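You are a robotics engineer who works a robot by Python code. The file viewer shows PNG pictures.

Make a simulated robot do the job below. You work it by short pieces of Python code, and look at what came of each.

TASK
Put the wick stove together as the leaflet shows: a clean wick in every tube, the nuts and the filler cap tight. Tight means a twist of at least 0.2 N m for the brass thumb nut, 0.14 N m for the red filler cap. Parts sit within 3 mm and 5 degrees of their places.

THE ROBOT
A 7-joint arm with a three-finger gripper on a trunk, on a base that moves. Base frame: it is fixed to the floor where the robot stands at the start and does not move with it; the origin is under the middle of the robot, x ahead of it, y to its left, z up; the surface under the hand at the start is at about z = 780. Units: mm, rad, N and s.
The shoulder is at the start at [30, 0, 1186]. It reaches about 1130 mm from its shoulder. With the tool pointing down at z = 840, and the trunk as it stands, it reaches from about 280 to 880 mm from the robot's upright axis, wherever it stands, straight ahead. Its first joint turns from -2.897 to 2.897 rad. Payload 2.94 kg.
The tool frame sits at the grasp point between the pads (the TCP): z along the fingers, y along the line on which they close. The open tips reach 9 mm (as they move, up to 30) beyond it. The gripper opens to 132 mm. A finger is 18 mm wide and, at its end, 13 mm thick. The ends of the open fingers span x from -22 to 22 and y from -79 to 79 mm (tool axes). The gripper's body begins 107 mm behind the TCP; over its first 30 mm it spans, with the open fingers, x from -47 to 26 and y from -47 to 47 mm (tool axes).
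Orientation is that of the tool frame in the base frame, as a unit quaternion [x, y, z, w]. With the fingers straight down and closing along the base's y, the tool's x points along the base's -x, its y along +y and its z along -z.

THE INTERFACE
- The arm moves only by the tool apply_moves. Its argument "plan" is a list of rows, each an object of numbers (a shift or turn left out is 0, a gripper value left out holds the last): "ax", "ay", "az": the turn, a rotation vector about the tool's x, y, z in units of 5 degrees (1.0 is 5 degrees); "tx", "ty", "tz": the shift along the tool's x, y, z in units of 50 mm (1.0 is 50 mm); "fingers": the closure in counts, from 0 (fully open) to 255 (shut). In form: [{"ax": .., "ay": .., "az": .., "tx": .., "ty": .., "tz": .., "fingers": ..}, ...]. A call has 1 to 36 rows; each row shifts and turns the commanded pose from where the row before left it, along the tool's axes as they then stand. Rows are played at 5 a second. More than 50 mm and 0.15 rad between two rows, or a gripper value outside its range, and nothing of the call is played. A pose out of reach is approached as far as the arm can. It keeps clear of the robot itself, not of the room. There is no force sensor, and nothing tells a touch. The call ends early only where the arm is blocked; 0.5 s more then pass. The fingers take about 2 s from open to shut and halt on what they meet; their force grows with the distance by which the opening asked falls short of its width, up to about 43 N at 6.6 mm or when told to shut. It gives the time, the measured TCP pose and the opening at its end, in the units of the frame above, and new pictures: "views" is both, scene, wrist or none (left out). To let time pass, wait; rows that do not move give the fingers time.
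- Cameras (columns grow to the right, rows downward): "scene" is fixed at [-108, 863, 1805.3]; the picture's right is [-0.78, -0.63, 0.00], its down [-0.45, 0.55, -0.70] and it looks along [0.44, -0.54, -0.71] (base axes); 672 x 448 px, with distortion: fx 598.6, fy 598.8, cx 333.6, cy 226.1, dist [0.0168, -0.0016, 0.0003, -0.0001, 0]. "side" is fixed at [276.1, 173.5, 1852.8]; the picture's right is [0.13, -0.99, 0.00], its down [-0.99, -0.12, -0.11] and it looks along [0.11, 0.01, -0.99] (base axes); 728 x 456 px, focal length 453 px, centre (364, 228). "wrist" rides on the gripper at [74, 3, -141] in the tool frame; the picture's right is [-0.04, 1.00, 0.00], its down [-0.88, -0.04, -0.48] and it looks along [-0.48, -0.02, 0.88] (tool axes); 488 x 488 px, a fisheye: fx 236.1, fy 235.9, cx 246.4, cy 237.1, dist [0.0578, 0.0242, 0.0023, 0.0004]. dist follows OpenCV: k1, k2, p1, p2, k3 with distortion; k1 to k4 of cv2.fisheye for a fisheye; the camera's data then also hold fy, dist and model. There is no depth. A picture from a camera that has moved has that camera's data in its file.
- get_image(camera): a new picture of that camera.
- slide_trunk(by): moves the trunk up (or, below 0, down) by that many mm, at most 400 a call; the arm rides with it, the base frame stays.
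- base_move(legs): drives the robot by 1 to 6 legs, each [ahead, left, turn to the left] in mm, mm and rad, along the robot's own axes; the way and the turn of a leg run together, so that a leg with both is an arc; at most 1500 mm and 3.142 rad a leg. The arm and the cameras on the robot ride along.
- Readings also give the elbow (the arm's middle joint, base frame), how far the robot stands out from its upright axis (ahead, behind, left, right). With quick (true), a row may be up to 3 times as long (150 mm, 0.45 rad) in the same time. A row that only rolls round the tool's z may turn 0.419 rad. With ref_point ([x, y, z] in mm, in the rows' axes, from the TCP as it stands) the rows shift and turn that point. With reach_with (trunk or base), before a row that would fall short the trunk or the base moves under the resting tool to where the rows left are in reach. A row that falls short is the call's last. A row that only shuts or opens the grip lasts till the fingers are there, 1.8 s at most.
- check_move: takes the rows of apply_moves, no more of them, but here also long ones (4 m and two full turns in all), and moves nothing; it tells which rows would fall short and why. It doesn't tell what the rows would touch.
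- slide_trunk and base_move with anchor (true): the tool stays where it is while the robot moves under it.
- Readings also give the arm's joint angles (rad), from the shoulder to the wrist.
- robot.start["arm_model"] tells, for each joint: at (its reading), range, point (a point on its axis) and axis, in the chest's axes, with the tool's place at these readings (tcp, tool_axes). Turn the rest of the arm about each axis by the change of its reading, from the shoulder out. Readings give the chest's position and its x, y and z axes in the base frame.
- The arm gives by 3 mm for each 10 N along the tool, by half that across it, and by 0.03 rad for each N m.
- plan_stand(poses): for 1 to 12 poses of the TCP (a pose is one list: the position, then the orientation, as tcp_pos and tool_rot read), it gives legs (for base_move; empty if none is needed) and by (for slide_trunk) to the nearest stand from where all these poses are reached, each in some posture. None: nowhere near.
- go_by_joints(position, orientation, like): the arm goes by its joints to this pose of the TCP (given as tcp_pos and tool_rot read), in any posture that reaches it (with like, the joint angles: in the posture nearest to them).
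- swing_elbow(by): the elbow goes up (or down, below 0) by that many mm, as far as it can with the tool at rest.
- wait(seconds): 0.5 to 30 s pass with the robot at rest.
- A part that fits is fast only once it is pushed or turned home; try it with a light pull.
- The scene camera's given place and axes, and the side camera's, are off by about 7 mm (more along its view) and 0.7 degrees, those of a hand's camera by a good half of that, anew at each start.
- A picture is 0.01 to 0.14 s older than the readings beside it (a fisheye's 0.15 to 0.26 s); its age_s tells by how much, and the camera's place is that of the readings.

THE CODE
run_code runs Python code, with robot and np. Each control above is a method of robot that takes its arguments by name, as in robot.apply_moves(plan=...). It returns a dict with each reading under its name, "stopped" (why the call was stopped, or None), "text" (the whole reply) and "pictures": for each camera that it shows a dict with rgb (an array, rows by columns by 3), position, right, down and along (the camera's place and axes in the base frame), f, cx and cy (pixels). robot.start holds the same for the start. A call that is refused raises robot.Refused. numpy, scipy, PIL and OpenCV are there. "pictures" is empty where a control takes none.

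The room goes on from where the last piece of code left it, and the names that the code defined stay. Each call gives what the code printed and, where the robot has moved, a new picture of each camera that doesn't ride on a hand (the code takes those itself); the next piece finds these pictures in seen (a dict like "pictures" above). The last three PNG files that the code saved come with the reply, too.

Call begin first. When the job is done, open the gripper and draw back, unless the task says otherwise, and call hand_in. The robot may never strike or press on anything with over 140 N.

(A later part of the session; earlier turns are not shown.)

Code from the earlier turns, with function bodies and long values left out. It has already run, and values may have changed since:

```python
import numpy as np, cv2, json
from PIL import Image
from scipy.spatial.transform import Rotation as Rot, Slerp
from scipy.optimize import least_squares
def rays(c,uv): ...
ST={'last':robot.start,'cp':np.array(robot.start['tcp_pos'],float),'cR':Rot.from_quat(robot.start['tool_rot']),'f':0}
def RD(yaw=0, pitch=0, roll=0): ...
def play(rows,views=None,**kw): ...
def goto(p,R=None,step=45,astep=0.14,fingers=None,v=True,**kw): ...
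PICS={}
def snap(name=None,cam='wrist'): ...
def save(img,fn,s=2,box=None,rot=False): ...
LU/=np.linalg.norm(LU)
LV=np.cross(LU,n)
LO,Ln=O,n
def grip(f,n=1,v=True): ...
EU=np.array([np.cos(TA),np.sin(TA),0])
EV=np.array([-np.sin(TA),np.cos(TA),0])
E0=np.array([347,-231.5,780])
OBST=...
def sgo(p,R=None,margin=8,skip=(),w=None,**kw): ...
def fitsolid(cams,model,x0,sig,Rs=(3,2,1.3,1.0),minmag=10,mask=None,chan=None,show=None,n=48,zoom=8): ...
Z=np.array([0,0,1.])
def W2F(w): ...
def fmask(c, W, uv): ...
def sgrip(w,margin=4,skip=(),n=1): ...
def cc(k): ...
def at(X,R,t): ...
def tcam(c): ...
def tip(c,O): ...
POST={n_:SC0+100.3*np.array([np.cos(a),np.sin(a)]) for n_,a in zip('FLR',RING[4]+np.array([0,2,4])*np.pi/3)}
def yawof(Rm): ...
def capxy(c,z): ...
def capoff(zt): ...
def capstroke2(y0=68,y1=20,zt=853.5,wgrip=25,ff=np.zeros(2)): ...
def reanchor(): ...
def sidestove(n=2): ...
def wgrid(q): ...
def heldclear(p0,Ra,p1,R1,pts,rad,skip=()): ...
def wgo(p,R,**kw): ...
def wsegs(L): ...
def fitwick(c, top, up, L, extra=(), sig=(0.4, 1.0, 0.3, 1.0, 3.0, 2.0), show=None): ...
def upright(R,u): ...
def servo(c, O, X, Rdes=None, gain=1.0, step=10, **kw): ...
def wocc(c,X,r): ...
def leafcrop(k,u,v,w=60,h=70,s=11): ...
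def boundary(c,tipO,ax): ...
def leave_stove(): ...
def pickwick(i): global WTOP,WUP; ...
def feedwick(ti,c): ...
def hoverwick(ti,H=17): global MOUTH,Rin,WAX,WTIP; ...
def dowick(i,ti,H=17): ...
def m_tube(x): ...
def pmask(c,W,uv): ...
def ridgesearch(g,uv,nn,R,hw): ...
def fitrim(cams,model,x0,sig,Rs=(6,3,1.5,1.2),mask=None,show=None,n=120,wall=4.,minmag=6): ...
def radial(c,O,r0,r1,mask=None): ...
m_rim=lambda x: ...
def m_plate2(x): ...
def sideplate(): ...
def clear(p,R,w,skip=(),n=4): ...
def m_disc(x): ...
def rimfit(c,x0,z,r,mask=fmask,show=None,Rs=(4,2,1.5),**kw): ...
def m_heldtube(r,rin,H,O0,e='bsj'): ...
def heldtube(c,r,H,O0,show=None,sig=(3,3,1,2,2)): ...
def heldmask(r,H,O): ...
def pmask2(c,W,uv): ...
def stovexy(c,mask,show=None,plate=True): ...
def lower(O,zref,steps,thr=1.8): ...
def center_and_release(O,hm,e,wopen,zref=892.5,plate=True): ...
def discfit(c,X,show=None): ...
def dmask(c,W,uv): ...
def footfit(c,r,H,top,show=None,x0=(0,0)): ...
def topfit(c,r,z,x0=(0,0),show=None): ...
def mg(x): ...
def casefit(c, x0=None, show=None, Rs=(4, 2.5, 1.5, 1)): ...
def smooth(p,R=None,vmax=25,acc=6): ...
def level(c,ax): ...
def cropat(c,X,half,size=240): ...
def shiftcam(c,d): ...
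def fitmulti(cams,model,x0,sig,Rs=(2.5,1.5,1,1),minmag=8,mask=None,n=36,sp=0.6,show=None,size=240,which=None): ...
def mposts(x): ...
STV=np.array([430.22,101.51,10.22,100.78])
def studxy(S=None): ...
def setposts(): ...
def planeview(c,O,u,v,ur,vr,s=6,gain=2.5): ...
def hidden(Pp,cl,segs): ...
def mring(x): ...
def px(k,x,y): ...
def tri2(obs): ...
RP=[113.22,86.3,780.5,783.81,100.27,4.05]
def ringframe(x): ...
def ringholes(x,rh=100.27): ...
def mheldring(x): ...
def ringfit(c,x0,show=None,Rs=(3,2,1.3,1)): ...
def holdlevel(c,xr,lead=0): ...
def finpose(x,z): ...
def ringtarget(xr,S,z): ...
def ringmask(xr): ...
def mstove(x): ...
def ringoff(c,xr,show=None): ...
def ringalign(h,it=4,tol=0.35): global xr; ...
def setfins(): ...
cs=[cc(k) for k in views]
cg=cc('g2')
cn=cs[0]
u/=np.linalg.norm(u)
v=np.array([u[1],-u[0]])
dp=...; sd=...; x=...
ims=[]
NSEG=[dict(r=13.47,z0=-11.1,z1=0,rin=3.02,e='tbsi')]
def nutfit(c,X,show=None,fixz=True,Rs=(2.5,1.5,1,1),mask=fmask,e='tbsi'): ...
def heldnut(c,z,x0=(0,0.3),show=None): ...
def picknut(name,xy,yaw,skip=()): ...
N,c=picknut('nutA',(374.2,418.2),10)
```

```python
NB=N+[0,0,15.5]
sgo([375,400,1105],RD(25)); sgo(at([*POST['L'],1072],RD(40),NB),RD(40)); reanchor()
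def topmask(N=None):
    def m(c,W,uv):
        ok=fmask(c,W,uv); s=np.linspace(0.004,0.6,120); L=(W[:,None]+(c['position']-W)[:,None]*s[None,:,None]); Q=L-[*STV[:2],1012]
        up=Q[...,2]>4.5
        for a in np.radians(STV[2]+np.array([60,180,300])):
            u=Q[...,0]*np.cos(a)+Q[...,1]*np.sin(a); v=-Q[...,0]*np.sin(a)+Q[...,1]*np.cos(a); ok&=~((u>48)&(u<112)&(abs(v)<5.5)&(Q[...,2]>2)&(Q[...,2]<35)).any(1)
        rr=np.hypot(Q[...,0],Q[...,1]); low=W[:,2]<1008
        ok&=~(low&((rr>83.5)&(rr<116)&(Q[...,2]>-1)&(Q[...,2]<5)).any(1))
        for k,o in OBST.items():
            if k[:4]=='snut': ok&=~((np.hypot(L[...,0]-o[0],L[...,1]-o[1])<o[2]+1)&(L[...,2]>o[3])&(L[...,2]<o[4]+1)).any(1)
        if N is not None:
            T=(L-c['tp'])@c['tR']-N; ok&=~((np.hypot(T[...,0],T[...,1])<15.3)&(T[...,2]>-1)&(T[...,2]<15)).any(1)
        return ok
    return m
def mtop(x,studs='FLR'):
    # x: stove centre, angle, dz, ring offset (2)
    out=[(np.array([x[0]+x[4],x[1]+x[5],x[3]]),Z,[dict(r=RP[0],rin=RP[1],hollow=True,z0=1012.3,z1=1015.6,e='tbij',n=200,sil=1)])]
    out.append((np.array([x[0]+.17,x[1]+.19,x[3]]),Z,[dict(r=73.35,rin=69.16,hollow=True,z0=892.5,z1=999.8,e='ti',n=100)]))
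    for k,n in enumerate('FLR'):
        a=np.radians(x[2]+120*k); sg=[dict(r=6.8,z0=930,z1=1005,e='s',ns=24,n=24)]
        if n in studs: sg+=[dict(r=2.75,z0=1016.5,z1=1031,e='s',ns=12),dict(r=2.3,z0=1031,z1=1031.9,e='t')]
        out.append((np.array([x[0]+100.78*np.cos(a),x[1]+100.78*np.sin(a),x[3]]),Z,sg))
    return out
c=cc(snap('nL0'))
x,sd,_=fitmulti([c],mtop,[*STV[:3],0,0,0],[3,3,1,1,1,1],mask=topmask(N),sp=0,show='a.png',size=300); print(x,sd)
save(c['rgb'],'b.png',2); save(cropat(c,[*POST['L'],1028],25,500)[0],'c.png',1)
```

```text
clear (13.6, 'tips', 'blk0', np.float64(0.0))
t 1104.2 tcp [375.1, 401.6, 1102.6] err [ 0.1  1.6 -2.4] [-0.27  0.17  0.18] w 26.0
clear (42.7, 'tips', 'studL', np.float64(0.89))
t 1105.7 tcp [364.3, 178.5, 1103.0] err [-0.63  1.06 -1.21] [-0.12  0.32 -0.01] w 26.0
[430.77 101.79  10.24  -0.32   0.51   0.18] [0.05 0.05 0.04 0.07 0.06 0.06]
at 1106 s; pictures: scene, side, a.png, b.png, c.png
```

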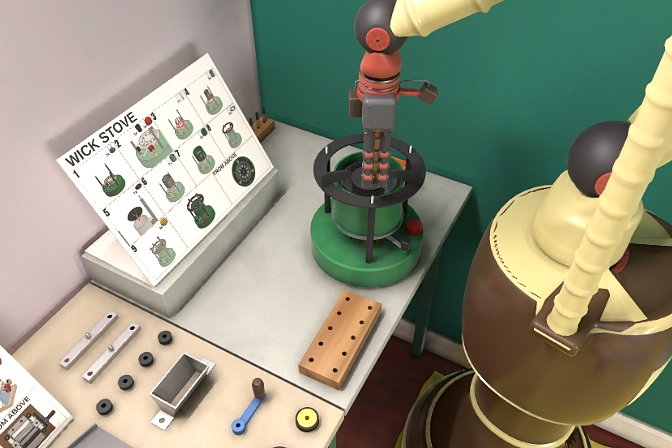

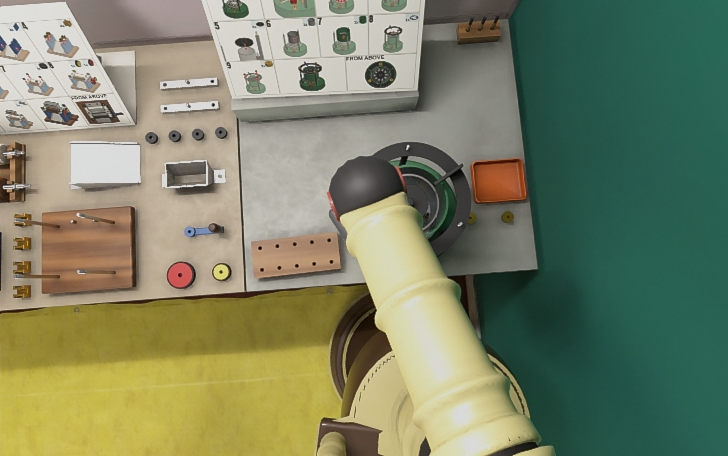

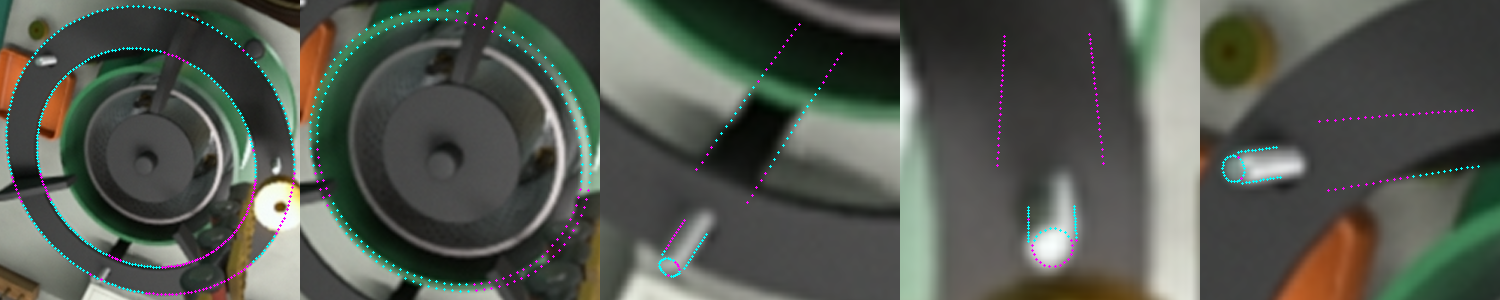

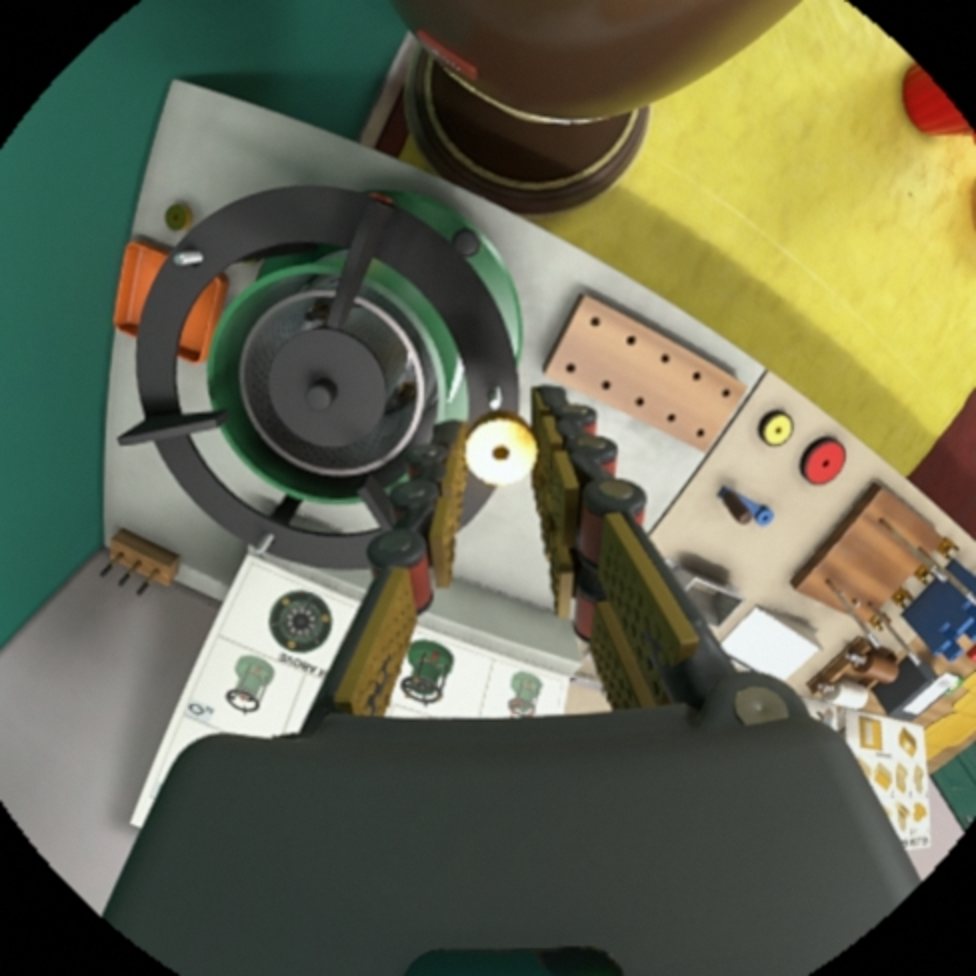

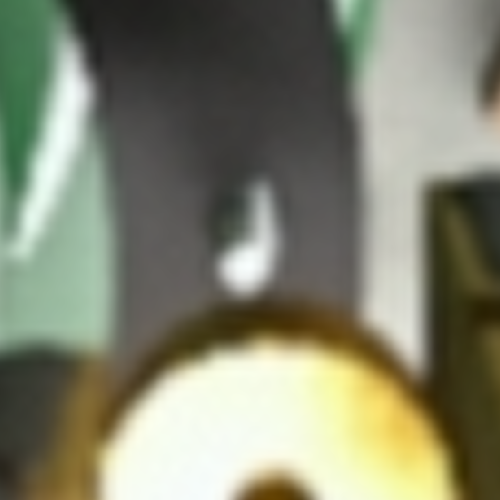

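```python
ROFF=np.array([0.5,0.15]); STUDS='FLR'; TOPX=np.r_[STV[:3],0]
def topfit2(c,N=None,show=None,Rs=(2.5,1.5,1)):
    global TOPX
    x,sd,_=fitmulti([c],lambda x:mtop([*x,*ROFF],STUDS),[*TOPX[:3],0],[3,3,1,1],mask=topmask(N),sp=0,show=show,size=300,Rs=Rs); TOPX=x; return x
def studtop(x,n):
    a=np.radians(x[2]+120*'FLR'.index(n)); return np.array([x[0]+100.78*np.cos(a),x[1]+100.78*np.sin(a),1031.9+x[3]])
def studcheck(n,yaw,show='c.png'):
    R=RD(yaw); x=topfit2(cc(snap()),N); X=studtop(x,n)
    goto(at(X+[0,0,6],R,NB+[20,0,0]),R,step=12,v=False); ST['last']=robot.wait(seconds=0.5); c=cc(snap()); x=topfit2(c,N); X=studtop(x,n)
    xs,sd,r_=fitsolid([c],lambda y:(np.array([y[0],y[1],X[2]]),Z,[dict(r=2.75,z0=-15,z1=-0.8,e='s',ns=14),dict(r=y[2],z0=-.8,z1=0,e='t')]),[*X[:2],2.3],[2,2,1],Rs=(1.5,1,1),n=36,show=show)
    print('model',X,'direct',xs,r_); return np.r_[xs[:2]-X[:2],0],c
dS,c=studcheck('L',40); print(dS)
save(cropat(c,[*POST['L'],1028],25,500)[0],'b.png',1)
```

```text
model [ 365.12  179.32 1031.41] direct [365.1  179.18   2.35] 0.17366478418397363
[-0.02 -0.14  0.  ]
at 1108 s; pictures: scene, side, c.png, b.png
```

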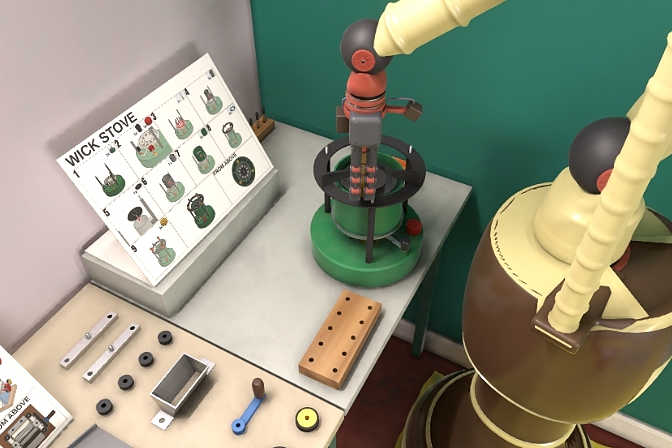

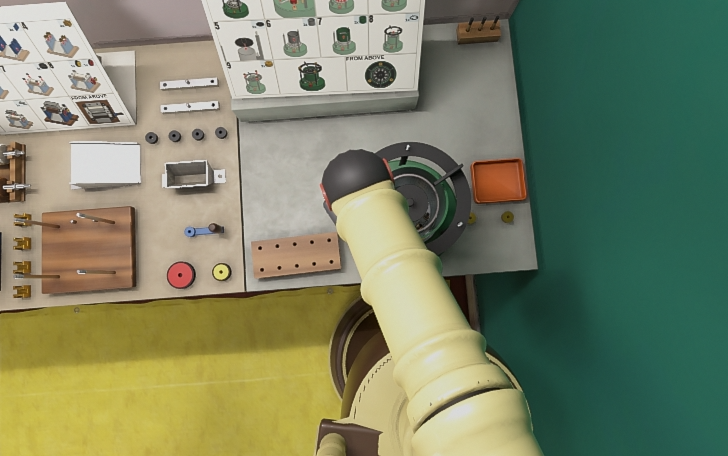

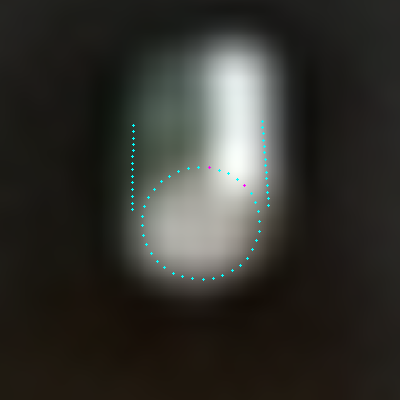

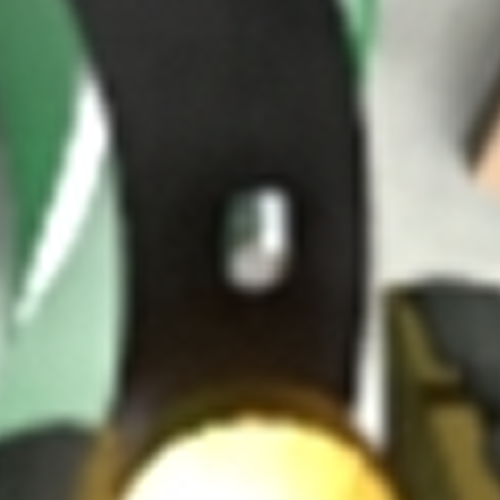

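```python
def nutoff(n,held=True):
    ST['last']=robot.wait(seconds=0.5); c=cc(snap()); x=topfit2(c,N); return tip(c,NB)-studtop(x,n),c
def nutalign(n,h,it=6,tol=0.3):
    for i in range(it):
        d,c=nutoff(n); tl=np.degrees(np.cross(-c['tR'][:,2],Z))[:2]; print(' ',i,'off',d,'tilt',tl)
        if np.abs(d[:2]).max()<tol and abs(d[2]-h)<1.2: break
        if i<it-1:
            Rd=Rot.from_rotvec(np.radians([*tl,0])*(0.7 if np.abs(tl).max()>0.3 else 0))*Rot.from_matrix(c['tR'])
            servo(c,NB,tip(c,NB)-(d-[0,0,h])*(1 if np.abs(d[:2]).max()>2 else 0.7),Rd,step=8)
    return d,c
def nutdown(n,h,steps,thr=1.6):
    for st in steps:
        goto(ST['cp']+[0,0,-st],v=False); h-=st; d,c=nutoff(n); print('  cmd %.1f'%h,'off',d,'nut',heldnut(c,N[2],N[:2])[0],c['w'])
        if d[2]-h>thr: print('  contact'); break
    return h,d,c
d,c=nutalign('L',3)
h,d,c=nutdown('L',d[2],[2,1.5,1.5,1.5,1.5,2,2,2,2])
save(c['rgb'],'b.png',2)
```

```text
0 off [17.09 13.05  6.18] tilt [0.25 0.14]
  1 off [-1.09  0.01  3.04] tilt [0.22 0.22]
  2 off [0.87 0.46 3.82] tilt [0.29 0.1 ]
  3 off [ 0.1  -0.22  3.16] tilt [0.29 0.09]
  cmd 1.2 off [-0.28 -0.38  1.01] nut [-0.76  0.61 16.71] 26.0
  cmd -0.3 off [-0.15 -0.29  0.02] nut [-0.75  0.59 16.71] 26.0
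  cmd -1.8 off [-0.3  -0.47 -2.14] nut [-0.77  0.58 16.71] 26.0
  cmd -3.3 off [-0.39 -0.34 -3.96] nut [-0.79  0.6  16.71] 26.0
  cmd -4.8 off [-0.11 -0.43 -5.41] nut [-0.75  0.6  16.71] 26.0
  cmd -6.8 off [-0.34 -0.51 -9.21] nut [-0.61  0.56 16.71] 26.0
  cmd -8.8 off [-0.1  -0.42 -9.86] nut [-0.52  0.63 16.71] 25.5
  cmd -10.8 off [ -0.44  -1.02 -11.9 ] nut [-0.76  0.43 16.71] 25.5
  cmd -12.8 off [ -0.49  -1.06 -11.96] nut [-0.77  0.42 16.71] 25.5
at 1124 s; pictures: scene, side, b.png
```

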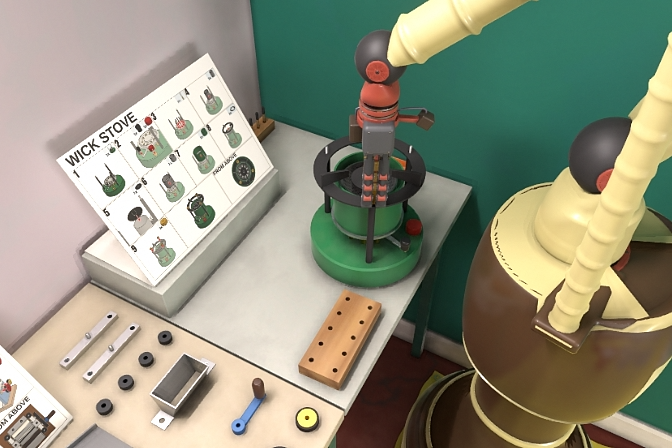

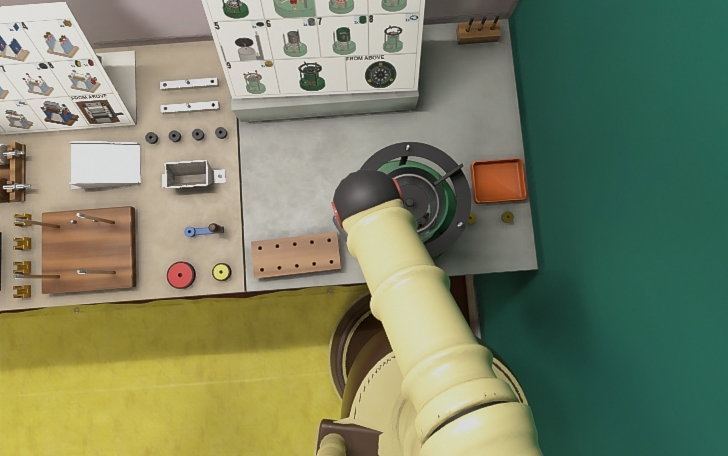

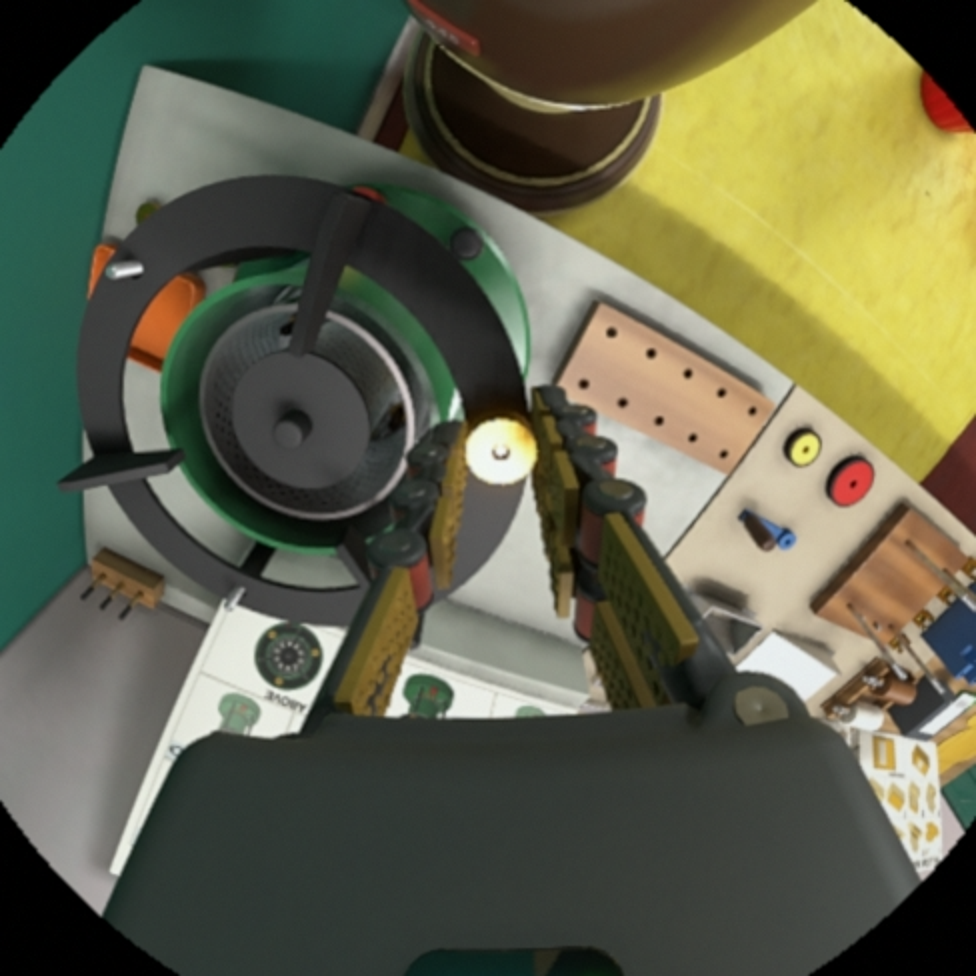

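```python
def roll(deg,dz=0,stepdeg=10):
    # deg: change of yaw (negative = clockwise from above); pure roll about the tool axis
    n=int(np.ceil(abs(deg)/stepdeg)); return play([dict(az=-deg/n/5,tz=-dz/n/50) for i in range(n)])
def status(n,tag=''):
    ST['last']=robot.wait(seconds=0.5); c=cc(snap()); x=topfit2(c,N); d=tip(c,NB)-studtop(x,n); lag=(yawof(c['tR'])-yawof(ST['cR'])+180)%360-180
    print(tag,'yaw %.0f'%yawof(ST['cR']),'off',d,'defl',c['tp']-ST['cp'],'lag %.2f'%lag,'w',c['w'],'stove',x[:3],'j7 %.2f'%ST['last']['joint angles'][6]); return d,c
d,c=status('L')
ims=[cropat(c,tip(c,N),22,240)[0]]
for k in range(4):
    roll(-42,dz=-0.3,stepdeg=7); d,c=status('L'); ims.append(cropat(c,tip(c,N),22,240)[0])
save(np.hstack(ims),'a.png',1); save(c['rgb'],'b.png',2)
```

```text
yaw 40 off [ -0.43  -1.   -11.99] defl [0.69 0.15 2.19] lag -0.07 w 25.5 stove [430.13 102.21  10.09] j7 -0.21
 yaw -2 off [ -0.2   -0.37 -12.36] defl [0.39 0.94 2.91] lag 0.34 w 25.5 stove [430.45 102.05  10.31] j7 0.53
 yaw -44 off [  0.24  -0.1  -12.47] defl [0.78 0.63 2.78] lag 0.20 w 25.5 stove [430.63 100.98  10.4 ] j7 1.25
 yaw -86 off [ -0.44  -0.75 -12.83] defl [1.36 1.41 2.25] lag -0.02 w 25.5 stove [430.86 101.19   9.88] j7 1.99
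 yaw -128 off [ -0.29  -0.77 -13.33] defl [1.28 1.59 2.35] lag 0.03 w 25.5 stove [430.1  101.21   9.91] j7 2.72
at 1132 s; pictures: scene, side, a.png, b.png
```

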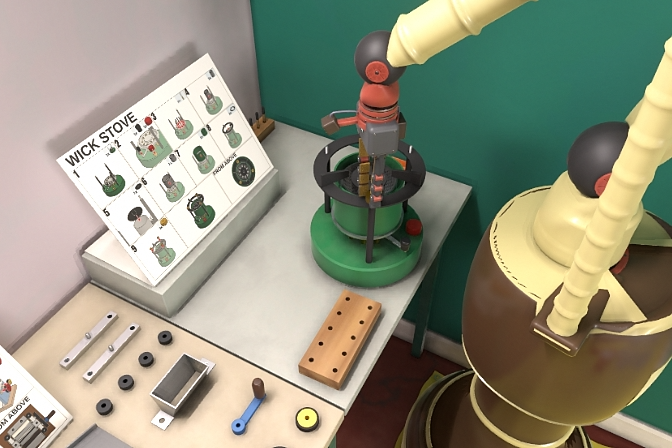

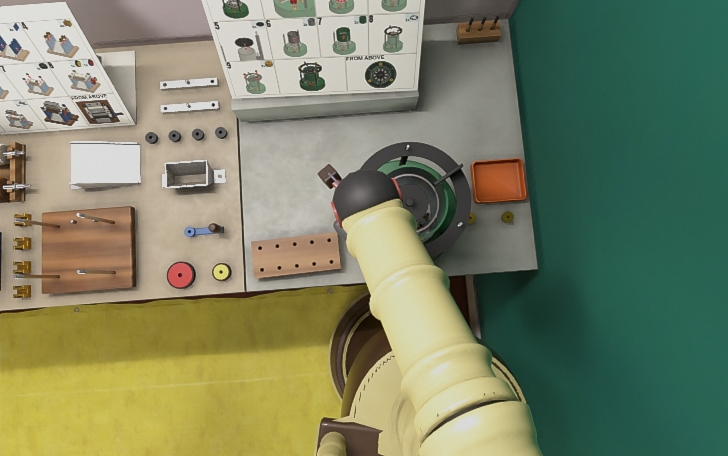

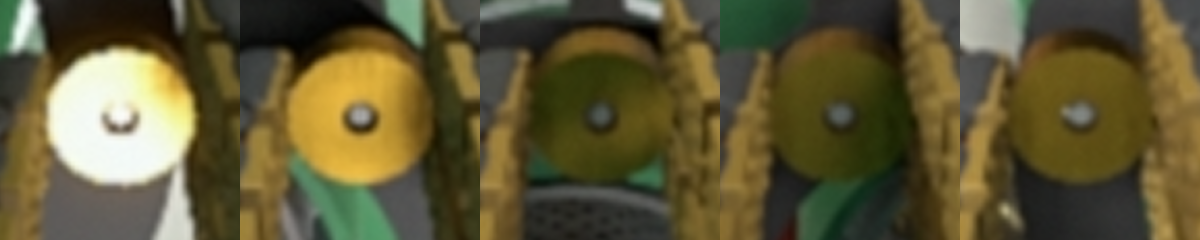

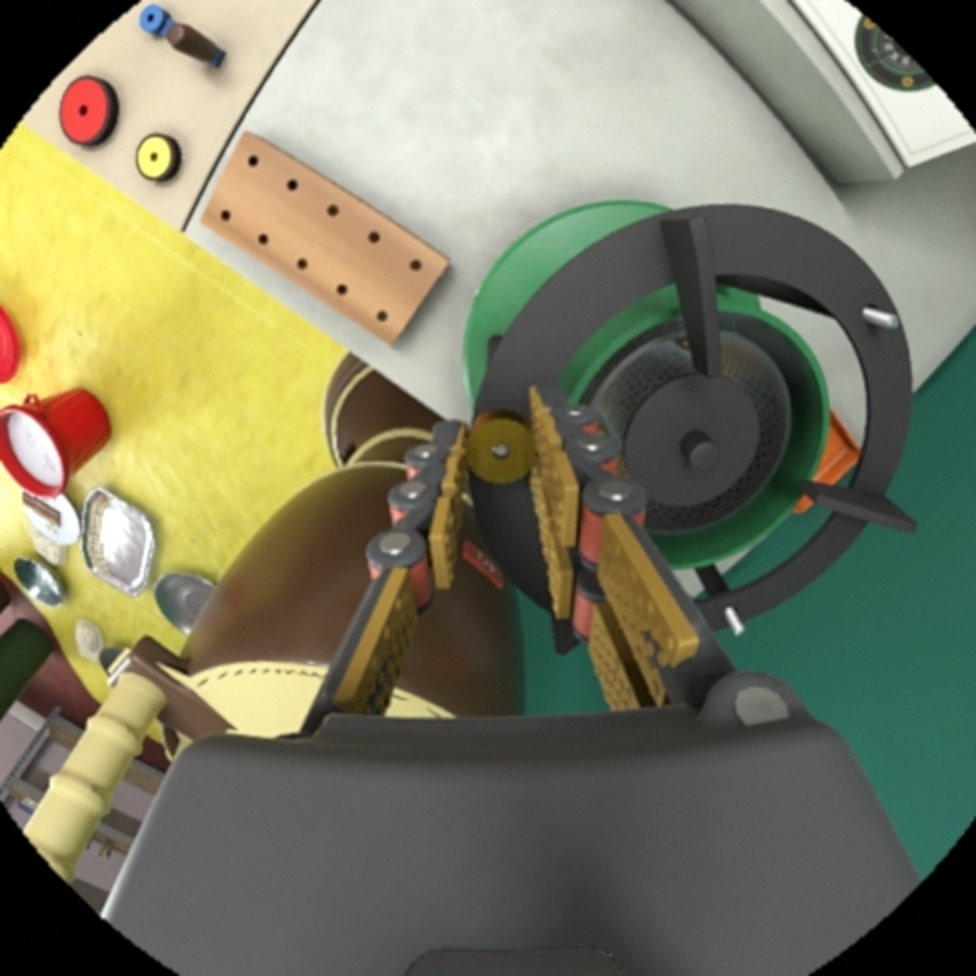

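```python
def nutcentre(n,ztop,it=4):
    # ztop: expected height of the nut's top over the stud's top
    for i in range(it):
        ST['last']=robot.wait(seconds=0.5); c=cc(snap()); x=topfit2(c,np.array([-.7,.5,17])); S=studtop(x,n)
        X,r_=nutfit(c,S+[0,0,ztop],Rs=(3,1.5,1),e='tbs'); Xm=np.r_[(X[:2]+S[:2])/2,X[2]]; q=(Xm-c['tp'])@c['tR']-[-0.5,0.5,16.7]; tl=np.degrees(np.cross(-c['tR'][:,2],Z))[:2]
        print('   centre',q,'nut-stud',X[:2]-S[:2],'tilt',tl)
        if np.abs(q[:2]).max()<0.45 and abs(q[2])<0.8: break
        if i<it-1: goto(ST['cp']+c['tR']@q*0.75,v=False)
    return c
def stroke(n,ztop,y0=150,parts=(70,70,70,70),dz=-0.5,lift=0):
    if lift: goto(ST['cp']+[0,0,lift],v=False)
    grip(W2F(41),0,v=False); roll(y0-yawof(ST['cR']),stepdeg=20); c=nutcentre(n,ztop); l0=(yawof(c['tR'])-yawof(ST['cR'])+180)%360-180; print('free defl',c['tp']-ST['cp'],'lag %.2f'%l0)
    grip(W2F(30),0,v=False); grip(255,1,v=False); d,c=status(n,'gripped'); ims=[cropat(c,tip(c,N),22,240)[0]]
    for p in parts:
        roll(-p,dz=dz,stepdeg=8); d,c=status(n); ims.append(cropat(c,tip(c,N),22,240)[0])
    save(np.hstack(ims),'a.png',1); return d,c
d,c=stroke('L',15.5-13.3,lift=2.0)
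```

```text
centre [ 0.22 -0.42 -0.8 ] nut-stud [ 0.45 -0.87] tilt [0.26 0.16]
   centre [ 0.15 -0.33 -0.76] nut-stud [ 0.37 -0.91] tilt [0.26 0.16]
free defl [ 1.13  0.27 -0.69] lag 0.19
gripped yaw 150 off [ -0.16   0.02 -13.36] defl [ 1.98  1.47 -0.06] lag 0.24 w 25.4 stove [430.41 101.68  10.19] j7 -2.13
 yaw 80 off [  0.46  -0.15 -13.31] defl [ 1.56  0.84 -0.08] lag -0.05 w 25.4 stove [429.78 102.24  10.19] j7 -0.90
 yaw 10 off [  0.45  -0.74 -13.61] defl [0.94 0.27 0.01] lag 0.27 w 25.4 stove [430.34 102.17  10.16] j7 0.31
 yaw -60 off [  0.44  -1.02 -14.32] defl [-0.06 -0.13 -0.05] lag 0.05 w 25.4 stove [430.  101.2  10.5] j7 1.54
 yaw -130 off [ -0.8   -1.04 -14.45] defl [-0.1   1.33  0.47] lag -0.20 w 25.4 stove [429.3  101.35   9.86] j7 2.76
at 1152 s; pictures: scene, side, a.png
```

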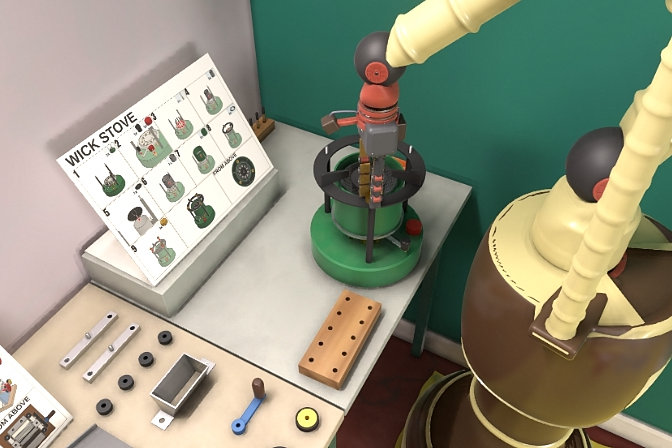

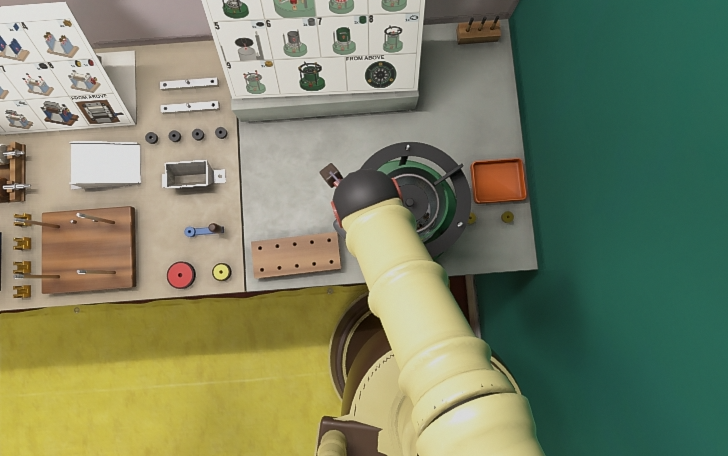

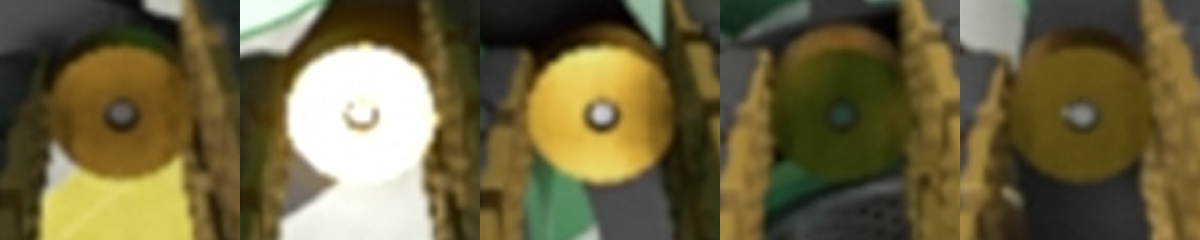

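```python
d,c=stroke('L',1.5,dz=-0.3)
a1=np.array(Image.open('a.png'))[...,:3] if 'Image' in globals() else None
d,c=stroke('L',0.6,dz=-0.25)
```

```text
centre [-0.06 -0.38 -3.19] nut-stud [ 0.55 -0.88] tilt [0.1  0.04]
   centre [-0.19  0.29 -1.09] nut-stud [ 0.54 -0.91] tilt [0.12 0.04]
   centre [-0.03  0.07  0.05] nut-stud [ 0.64 -0.83] tilt [0.08 0.01]
free defl [ 1.21  1.4  -2.53] lag 0.15
gripped yaw 150 off [ -0.28  -0.11 -13.82] defl [ 1.02  1.61 -2.38] lag 0.16 w 25.7 stove [429.2  102.02  10.12] j7 -2.13
 yaw 80 off [  0.32  -0.05 -13.97] defl [ 1.22  0.82 -3.05] lag -0.03 w 25.7 stove [429.58 102.25  10.21] j7 -0.90
 yaw 10 off [  0.32  -0.65 -14.16] defl [ 1.35  0.79 -2.26] lag -0.01 w 25.7 stove [430.79 102.67  10.14] j7 0.32
 yaw -60 off [  0.5   -0.91 -14.66] defl [ 1.21  0.86 -1.53] lag -0.09 w 25.7 stove [431.02 102.01  10.4 ] j7 1.54
 yaw -130 off [ -0.58  -1.11 -15.  ] defl [ 0.63  1.23 -1.85] lag -0.07 w 25.7 stove [429.93 101.56  10.01] j7 2.77
   centre [ 0.16 -0.89  1.  ] nut-stud [ 0.38 -0.82] tilt [0.24 0.1 ]
   centre [-0.3   0.54  0.56] nut-stud [ 0.5  -0.93] tilt [0.24 0.04]
   centre [-0.05 -0.01  0.08] nut-stud [ 0.46 -0.87] tilt [0.24 0.04]
free defl [ 1.66  0.72 -0.2 ] lag -0.08
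gripped yaw 150 off [ -0.37  -0.48 -14.63] defl [ 1.39  0.47 -0.92] lag 0.01 w 25.8 stove [429.89 101.56  10.2 ] j7 -2.12
 yaw 80 off [  0.    -0.05 -14.65] defl [ 1.72  0.49 -0.28] lag -0.08 w 25.8 stove [430.29 102.28  10.21] j7 -0.91
 yaw 10 off [  0.31  -0.15 -14.91] defl [ 1.38  0.47 -0.89] lag -0.14 w 25.8 stove [430.8  102.14  10.19] j7 0.32
 yaw -60 off [  0.7   -0.57 -15.11] defl [ 1.15  0.11 -0.09] lag -0.10 w 25.8 stove [430.69 101.38  10.44] j7 1.54
 yaw -130 off [ -0.18  -1.3  -15.96] defl [ 1.4   0.7  -0.65] lag -0.14 w 25.8 stove [430.3  101.57  10.01] j7 2.76
at 1192 s; pictures: scene, side, a.png
```

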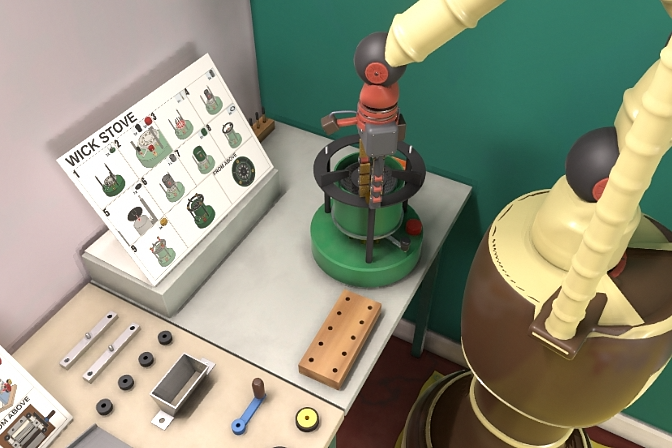

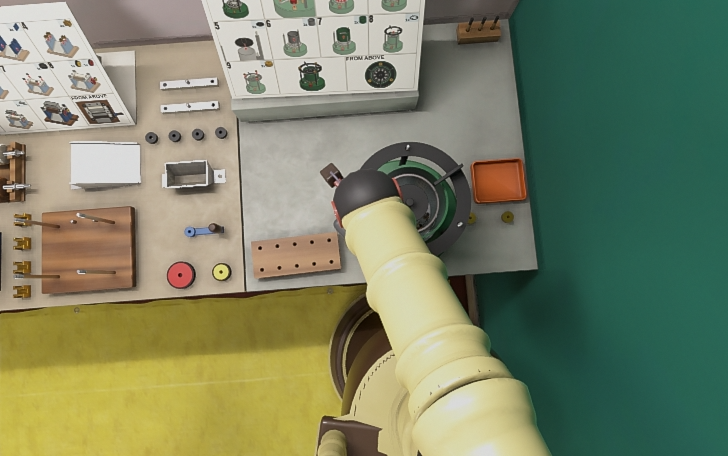

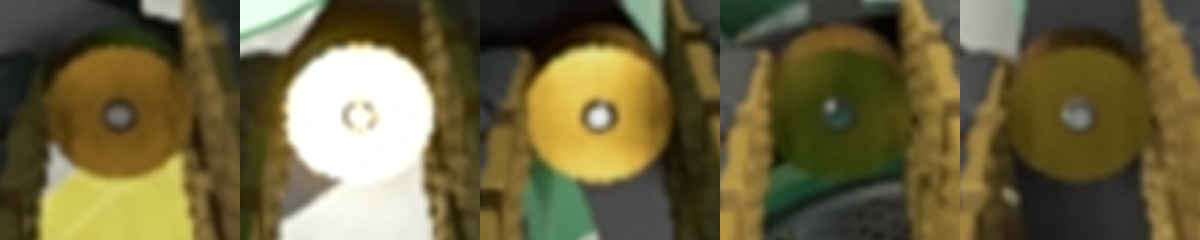

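```python
def stroke(n,ztop,y0=150,parts=(70,70,70,70),dz=-0.2,lift=2,stop=None):
    grip(W2F(41),0,v=False); goto(ST['cp']+[0,0,lift],v=False); roll(y0-yawof(ST['cR']),stepdeg=20); c=nutcentre(n,ztop); l0=(yawof(c['tR'])-yawof(ST['cR'])+180)%360-180; print('free defl',c['tp']-ST['cp'],'lag %.2f'%l0)
    grip(W2F(30),0,v=False); grip(255,1,v=False); d,c=status(n,'gripped'); ims=[cropat(c,tip(c,N),22,200)[0]]
    for p in parts:
        roll(-p,dz=dz*p/70,stepdeg=8); d,c=status(n); ims.append(cropat(c,tip(c,N),22,200)[0])
    save(np.hstack(ims),'a.png',1); return d,c
d,c=stroke('L',0.3,parts=(40,)*7)
```

```text
centre [0.75 0.25 2.61] nut-stud [ 0.63 -1.05] tilt [0.06 0.06]
   centre [-0.1  -0.23  0.29] nut-stud [ 0.63 -1.06] tilt [0.03 0.08]
free defl [ 0.57  0.86 -0.04] lag -0.31
gripped yaw 150 off [  0.06  -0.44 -15.52] defl [ 1.88  0.73 -0.48] lag -0.33 w 25.8 stove [430.17 101.29  10.14] j7 -2.12
 yaw 110 off [  0.29  -0.37 -15.57] defl [ 1.07  0.44 -0.55] lag -0.02 w 25.8 stove [429.37 101.7   10.21] j7 -1.43
 yaw 70 off [  0.15  -0.41 -15.62] defl [ 1.25  0.85 -0.81] lag -0.07 w 25.8 stove [430.3  102.58  10.12] j7 -0.73
 yaw 30 off [  0.37  -0.56 -15.6 ] defl [ 0.76  0.49 -0.52] lag -0.02 w 25.8 stove [430.01 102.17  10.07] j7 -0.03
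 yaw -10 off [  0.38  -0.25 -15.43] defl [-0.17  0.33 -0.46] lag 0.27 w 25.8 stove [429.83 101.47  10.2 ] j7 0.66
 yaw -50 off [  0.52  -0.05 -15.42] defl [0.66 1.91 0.36] lag 0.12 w 25.8 stove [430.81 102.08  10.29] j7 1.37
 yaw -90 off [ -0.76  -1.87 -15.7 ] defl [-0.42 -0.1   0.81] lag 0.27 w 25.8 stove [429.82 100.8    9.79] j7 2.06
 yaw -130 off [ -1.01  -1.5  -15.69] defl [-0.36  0.34  1.13] lag 0.01 w 25.8 stove [429.49 100.67   9.81] j7 2.76
at 1214 s; pictures: scene, side, a.png
```

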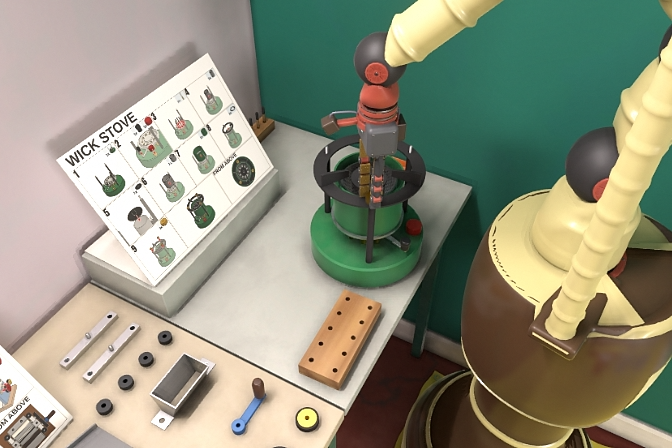

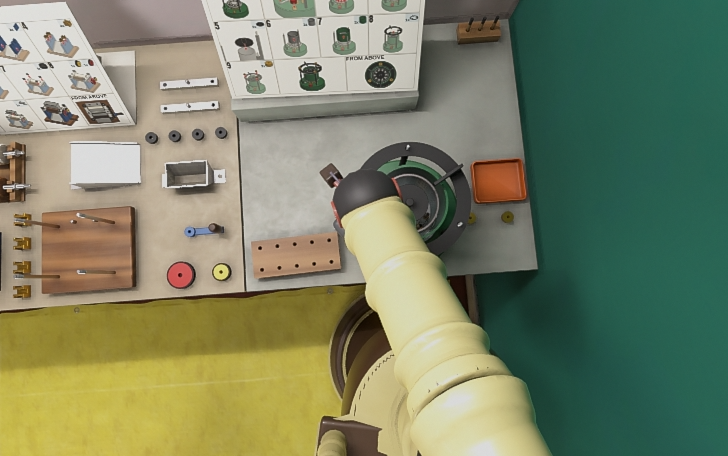

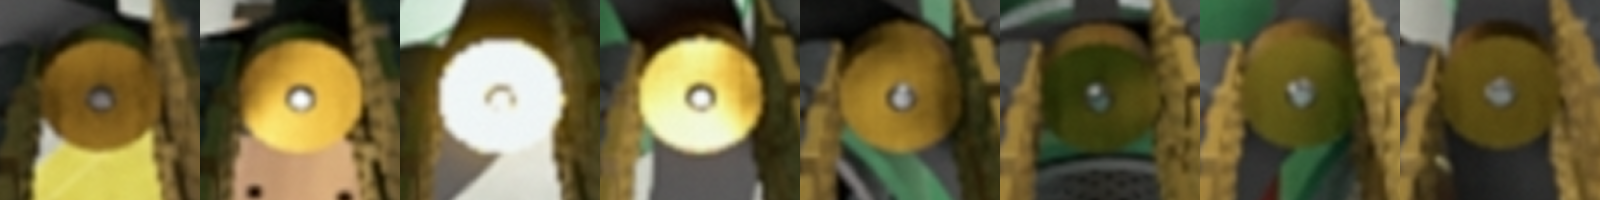

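```python
def relrot(c1,c2):
    # rotation of the tool about its own axis between two pictures (deg, + = ccw from above), from the still background
    g1=cv2.cvtColor(c1['rgb'],cv2.COLOR_RGB2GRAY); g2=cv2.cvtColor(c2['rgb'],cv2.COLOR_RGB2GRAY)
    m=np.zeros_like(g1); cv2.circle(m,(246,237),255,255,-1); m[345:]=0; m[180:,150:350]=0; m[320:,100:400]=0
    p=cv2.goodFeaturesToTrack(g1,400,0.01,5,mask=m); q,st,_=cv2.calcOpticalFlowPyrLK(g1,g2,p,None,winSize=(15,15),maxLevel=2); p=p[st[:,0]==1,0]; q=q[st[:,0]==1,0]
    t1=tcam(c1); a=rays(t1,p.astype(float)); b=rays(t1,q.astype(float)); a/=np.linalg.norm(a,axis=1)[:,None]; b/=np.linalg.norm(b,axis=1)[:,None]
    # crude depth: stove top, else table, else floor
    d=a@c1['tR'].T; P=c1['position']; dep=np.full(len(a),3000.)
    for i in range(len(a)):
        if d[i,2]<-0.05:
            s=(1010-P[2])/d[i,2]; W=P+s*d[i]
            if np.hypot(*(W[:2]-STV[:2]))<116: dep[i]=s; continue
            s=(790-P[2])/d[i,2]; W=P+s*d[i]; dep[i]=s if ((W-E0)@EU>0 and (W-E0)@EV>0) else -P[2]/d[i,2]
    Xp=t1['position']+a*dep[:,None]
    def f(x):
        Y=Rot.from_rotvec(np.radians(x[:3])).inv().apply(Xp-x[3:])-t1['position']; Y/=np.linalg.norm(Y,axis=1)[:,None]; return np.r_[((Y-b)*236/0.15).ravel(),x[3:]/2]
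    s=least_squares(f,np.zeros(6),loss='cauchy'); return -s.x[2],s.x,len(a)
def springback():
    ST['last']=robot.wait(seconds=0.5); c1=cc(snap()); j1=ST['last']['joint angles'][6]
    grip(W2F(41),1,v=False); ST['last']=robot.wait(seconds=0.5); c2=cc(snap()); j2=ST['last']['joint angles'][6]
    r,x,n=relrot(c1,c2); print('spring-back %.2f deg -> %.2f Nm'%(-r,np.radians(-r)/0.03),'| readings %.2f'%(yawof(c1['tR'])-yawof(c2['tR'])),'j7',j1,j2,x,n); return -r,c1,c2
sb=springback()
```

```text
spring-back 0.04 deg -> 0.02 Nm | readings 0.07 j7 2.759 2.77 [-0.43  0.14  0.04  0.7   1.03 -0.03] 185
at 1216 s; pictures: scene, side
```

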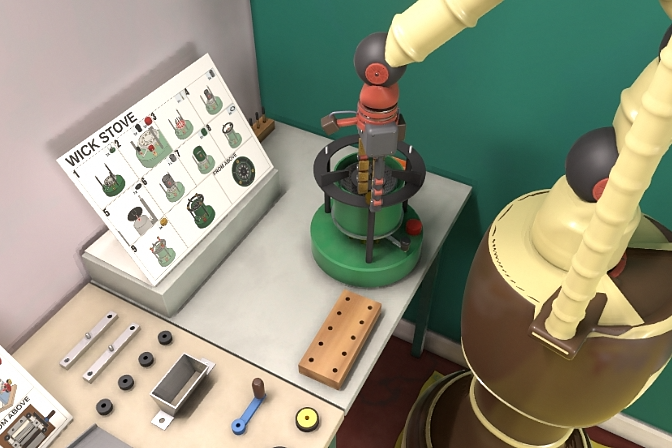

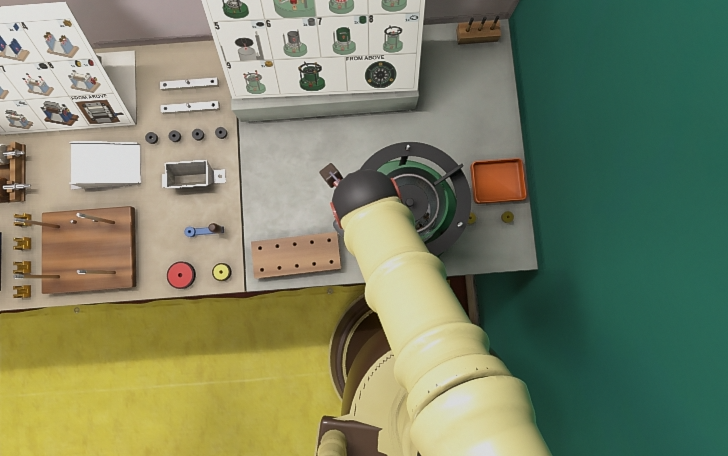

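```python
def nutheight(n,c):
    x=topfit2(c,np.array([-.7,.5,17])); S=studtop(x,n); X,r_=nutfit(c,S+[0,0,0.0],Rs=(3,1.5,1),e='tbs'); v=S-c['position']; k=np.hypot(*v[:2])/-v[2]; u=v[:2]/np.hypot(*v[:2])
    return float((X[:2]-S[:2])@u/k)
def twisttest(deg=25,stepdeg=5):
    grip(W2F(30),0,v=False); grip(255,1,v=False)
    roll(-deg,stepdeg=stepdeg); r0=ST['last']; s0=snap(); ST['last']=robot.wait(seconds=0.5); s1=snap(); 
    grip(W2F(41),1,v=False); ST['last']=robot.wait(seconds=0.5); s2=snap(); c0,c1,c2=cc(s0),cc(s1),cc(s2)
    a=-relrot(c0,c2)[0]; b=-relrot(c1,c2)[0]
    print('spring-back at once %.2f deg (%.2f Nm), after 0.5 s %.2f deg (%.2f Nm)'%(a,np.radians(a)/.03,b,np.radians(b)/.03),'readings',[round(yawof(k['tR'])-yawof(c2['tR']),2) for k in(c0,c1)],'w',s1['w'],'age',s0['age_s'])
    return a,b
goto(ST['cp']+[0,0,2],v=False); roll(150-yawof(ST['cR']),stepdeg=20); c=nutcentre('L',-0.3); print('height',nutheight('L',c))
twisttest(25); twisttest(25)
```

```text
centre [-0.54 -0.34  2.22] nut-stud [ 0.46 -0.93] tilt [ 0.13 -0.01]
   centre [0.33 0.39 1.76] nut-stud [ 0.47 -1.01] tilt [ 0.1 -0. ]
   centre [-0.48  0.03 -0.38] nut-stud [ 0.44 -0.98] tilt [ 0.09 -0.02]
   centre [ 0.77 -0.16  0.14] nut-stud [ 0.53 -0.94] tilt [ 0.09 -0.01]
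height -2.2517101165970526
spring-back at once 3.07 deg (1.79 Nm), after 0.5 s 0.00 deg (0.00 Nm) readings [np.float64(0.26), np.float64(-0.03)] w 25.4 age 0.201
spring-back at once 2.96 deg (1.72 Nm), after 0.5 s 0.57 deg (0.33 Nm) readings [np.float64(0.77), np.float64(0.53)] w 25.6 age 0.215
at 1234 s; pictures: scene, side
```

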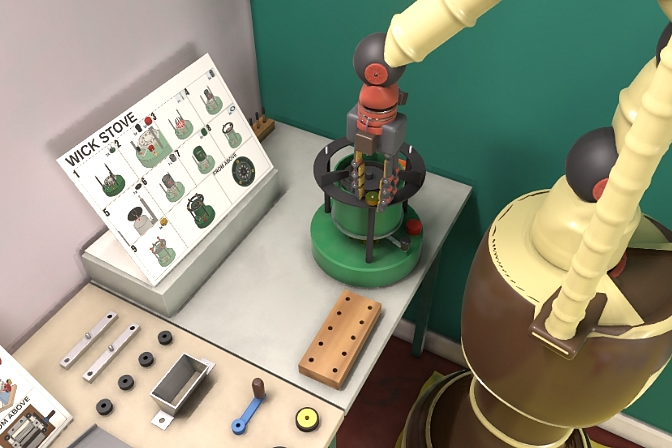

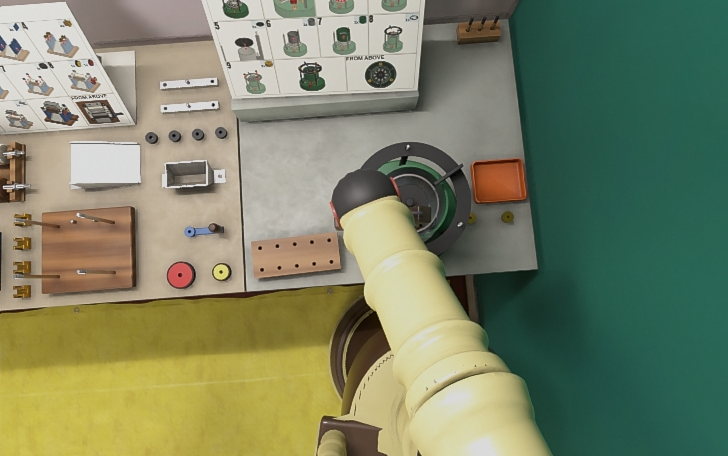

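```python
def twisttest(deg=25,stepdeg=5):
    grip(W2F(30),0,v=False); grip(255,1,v=False)
    roll(-deg,stepdeg=stepdeg); ST['last']=robot.wait(seconds=0.5); s1=snap(); 
    grip(W2F(41),1,v=False); ST['last']=robot.wait(seconds=0.5); s2=snap(); c1,c2=cc(s1),cc(s2)
    b,x,_=relrot(c1,c2); b=-b
    print('turn %d to yaw %.0f: spring-back %.2f deg (%.2f Nm)'%(deg,yawof(ST['cR']),b,np.radians(b)/.03),'readings',round(yawof(c1['tR'])-yawof(c2['tR']),2),'w',s1['w'],'shift',x[3:])
    return b
for dg in(6,10,15,20,25,30):
    twisttest(dg)
roll(150-yawof(ST['cR']),stepdeg=20); c=nutcentre('L',-0.3,it=3); print('height',nutheight('L',c))
```

```text
turn 6 to yaw 94: spring-back 0.72 deg (0.42 Nm) readings 0.65 w 25.8 shift [-0.91  0.08 -0.51]
turn 10 to yaw 84: spring-back 0.01 deg (0.00 Nm) readings -0.05 w 25.5 shift [-0.18 -0.07  0.05]
turn 15 to yaw 69: spring-back 0.47 deg (0.27 Nm) readings 0.56 w 25.6 shift [ 0.12  1.01 -0.34]
turn 20 to yaw 49: spring-back -0.02 deg (-0.01 Nm) readings 0.0 w 25.5 shift [-0.87  0.   -0.02]
turn 25 to yaw 24: spring-back 0.54 deg (0.32 Nm) readings 0.56 w 25.7 shift [-0.35  0.09 -0.38]
turn 30 to yaw -6: spring-back 0.54 deg (0.31 Nm) readings 0.47 w 25.5 shift [-0.29  0.46  0.01]
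   centre [-0.38 -0.25  0.07] nut-stud [ 0.47 -0.92] tilt [0.24 0.03]
height -2.071234384042613
at 1269 s; pictures: scene, side
```

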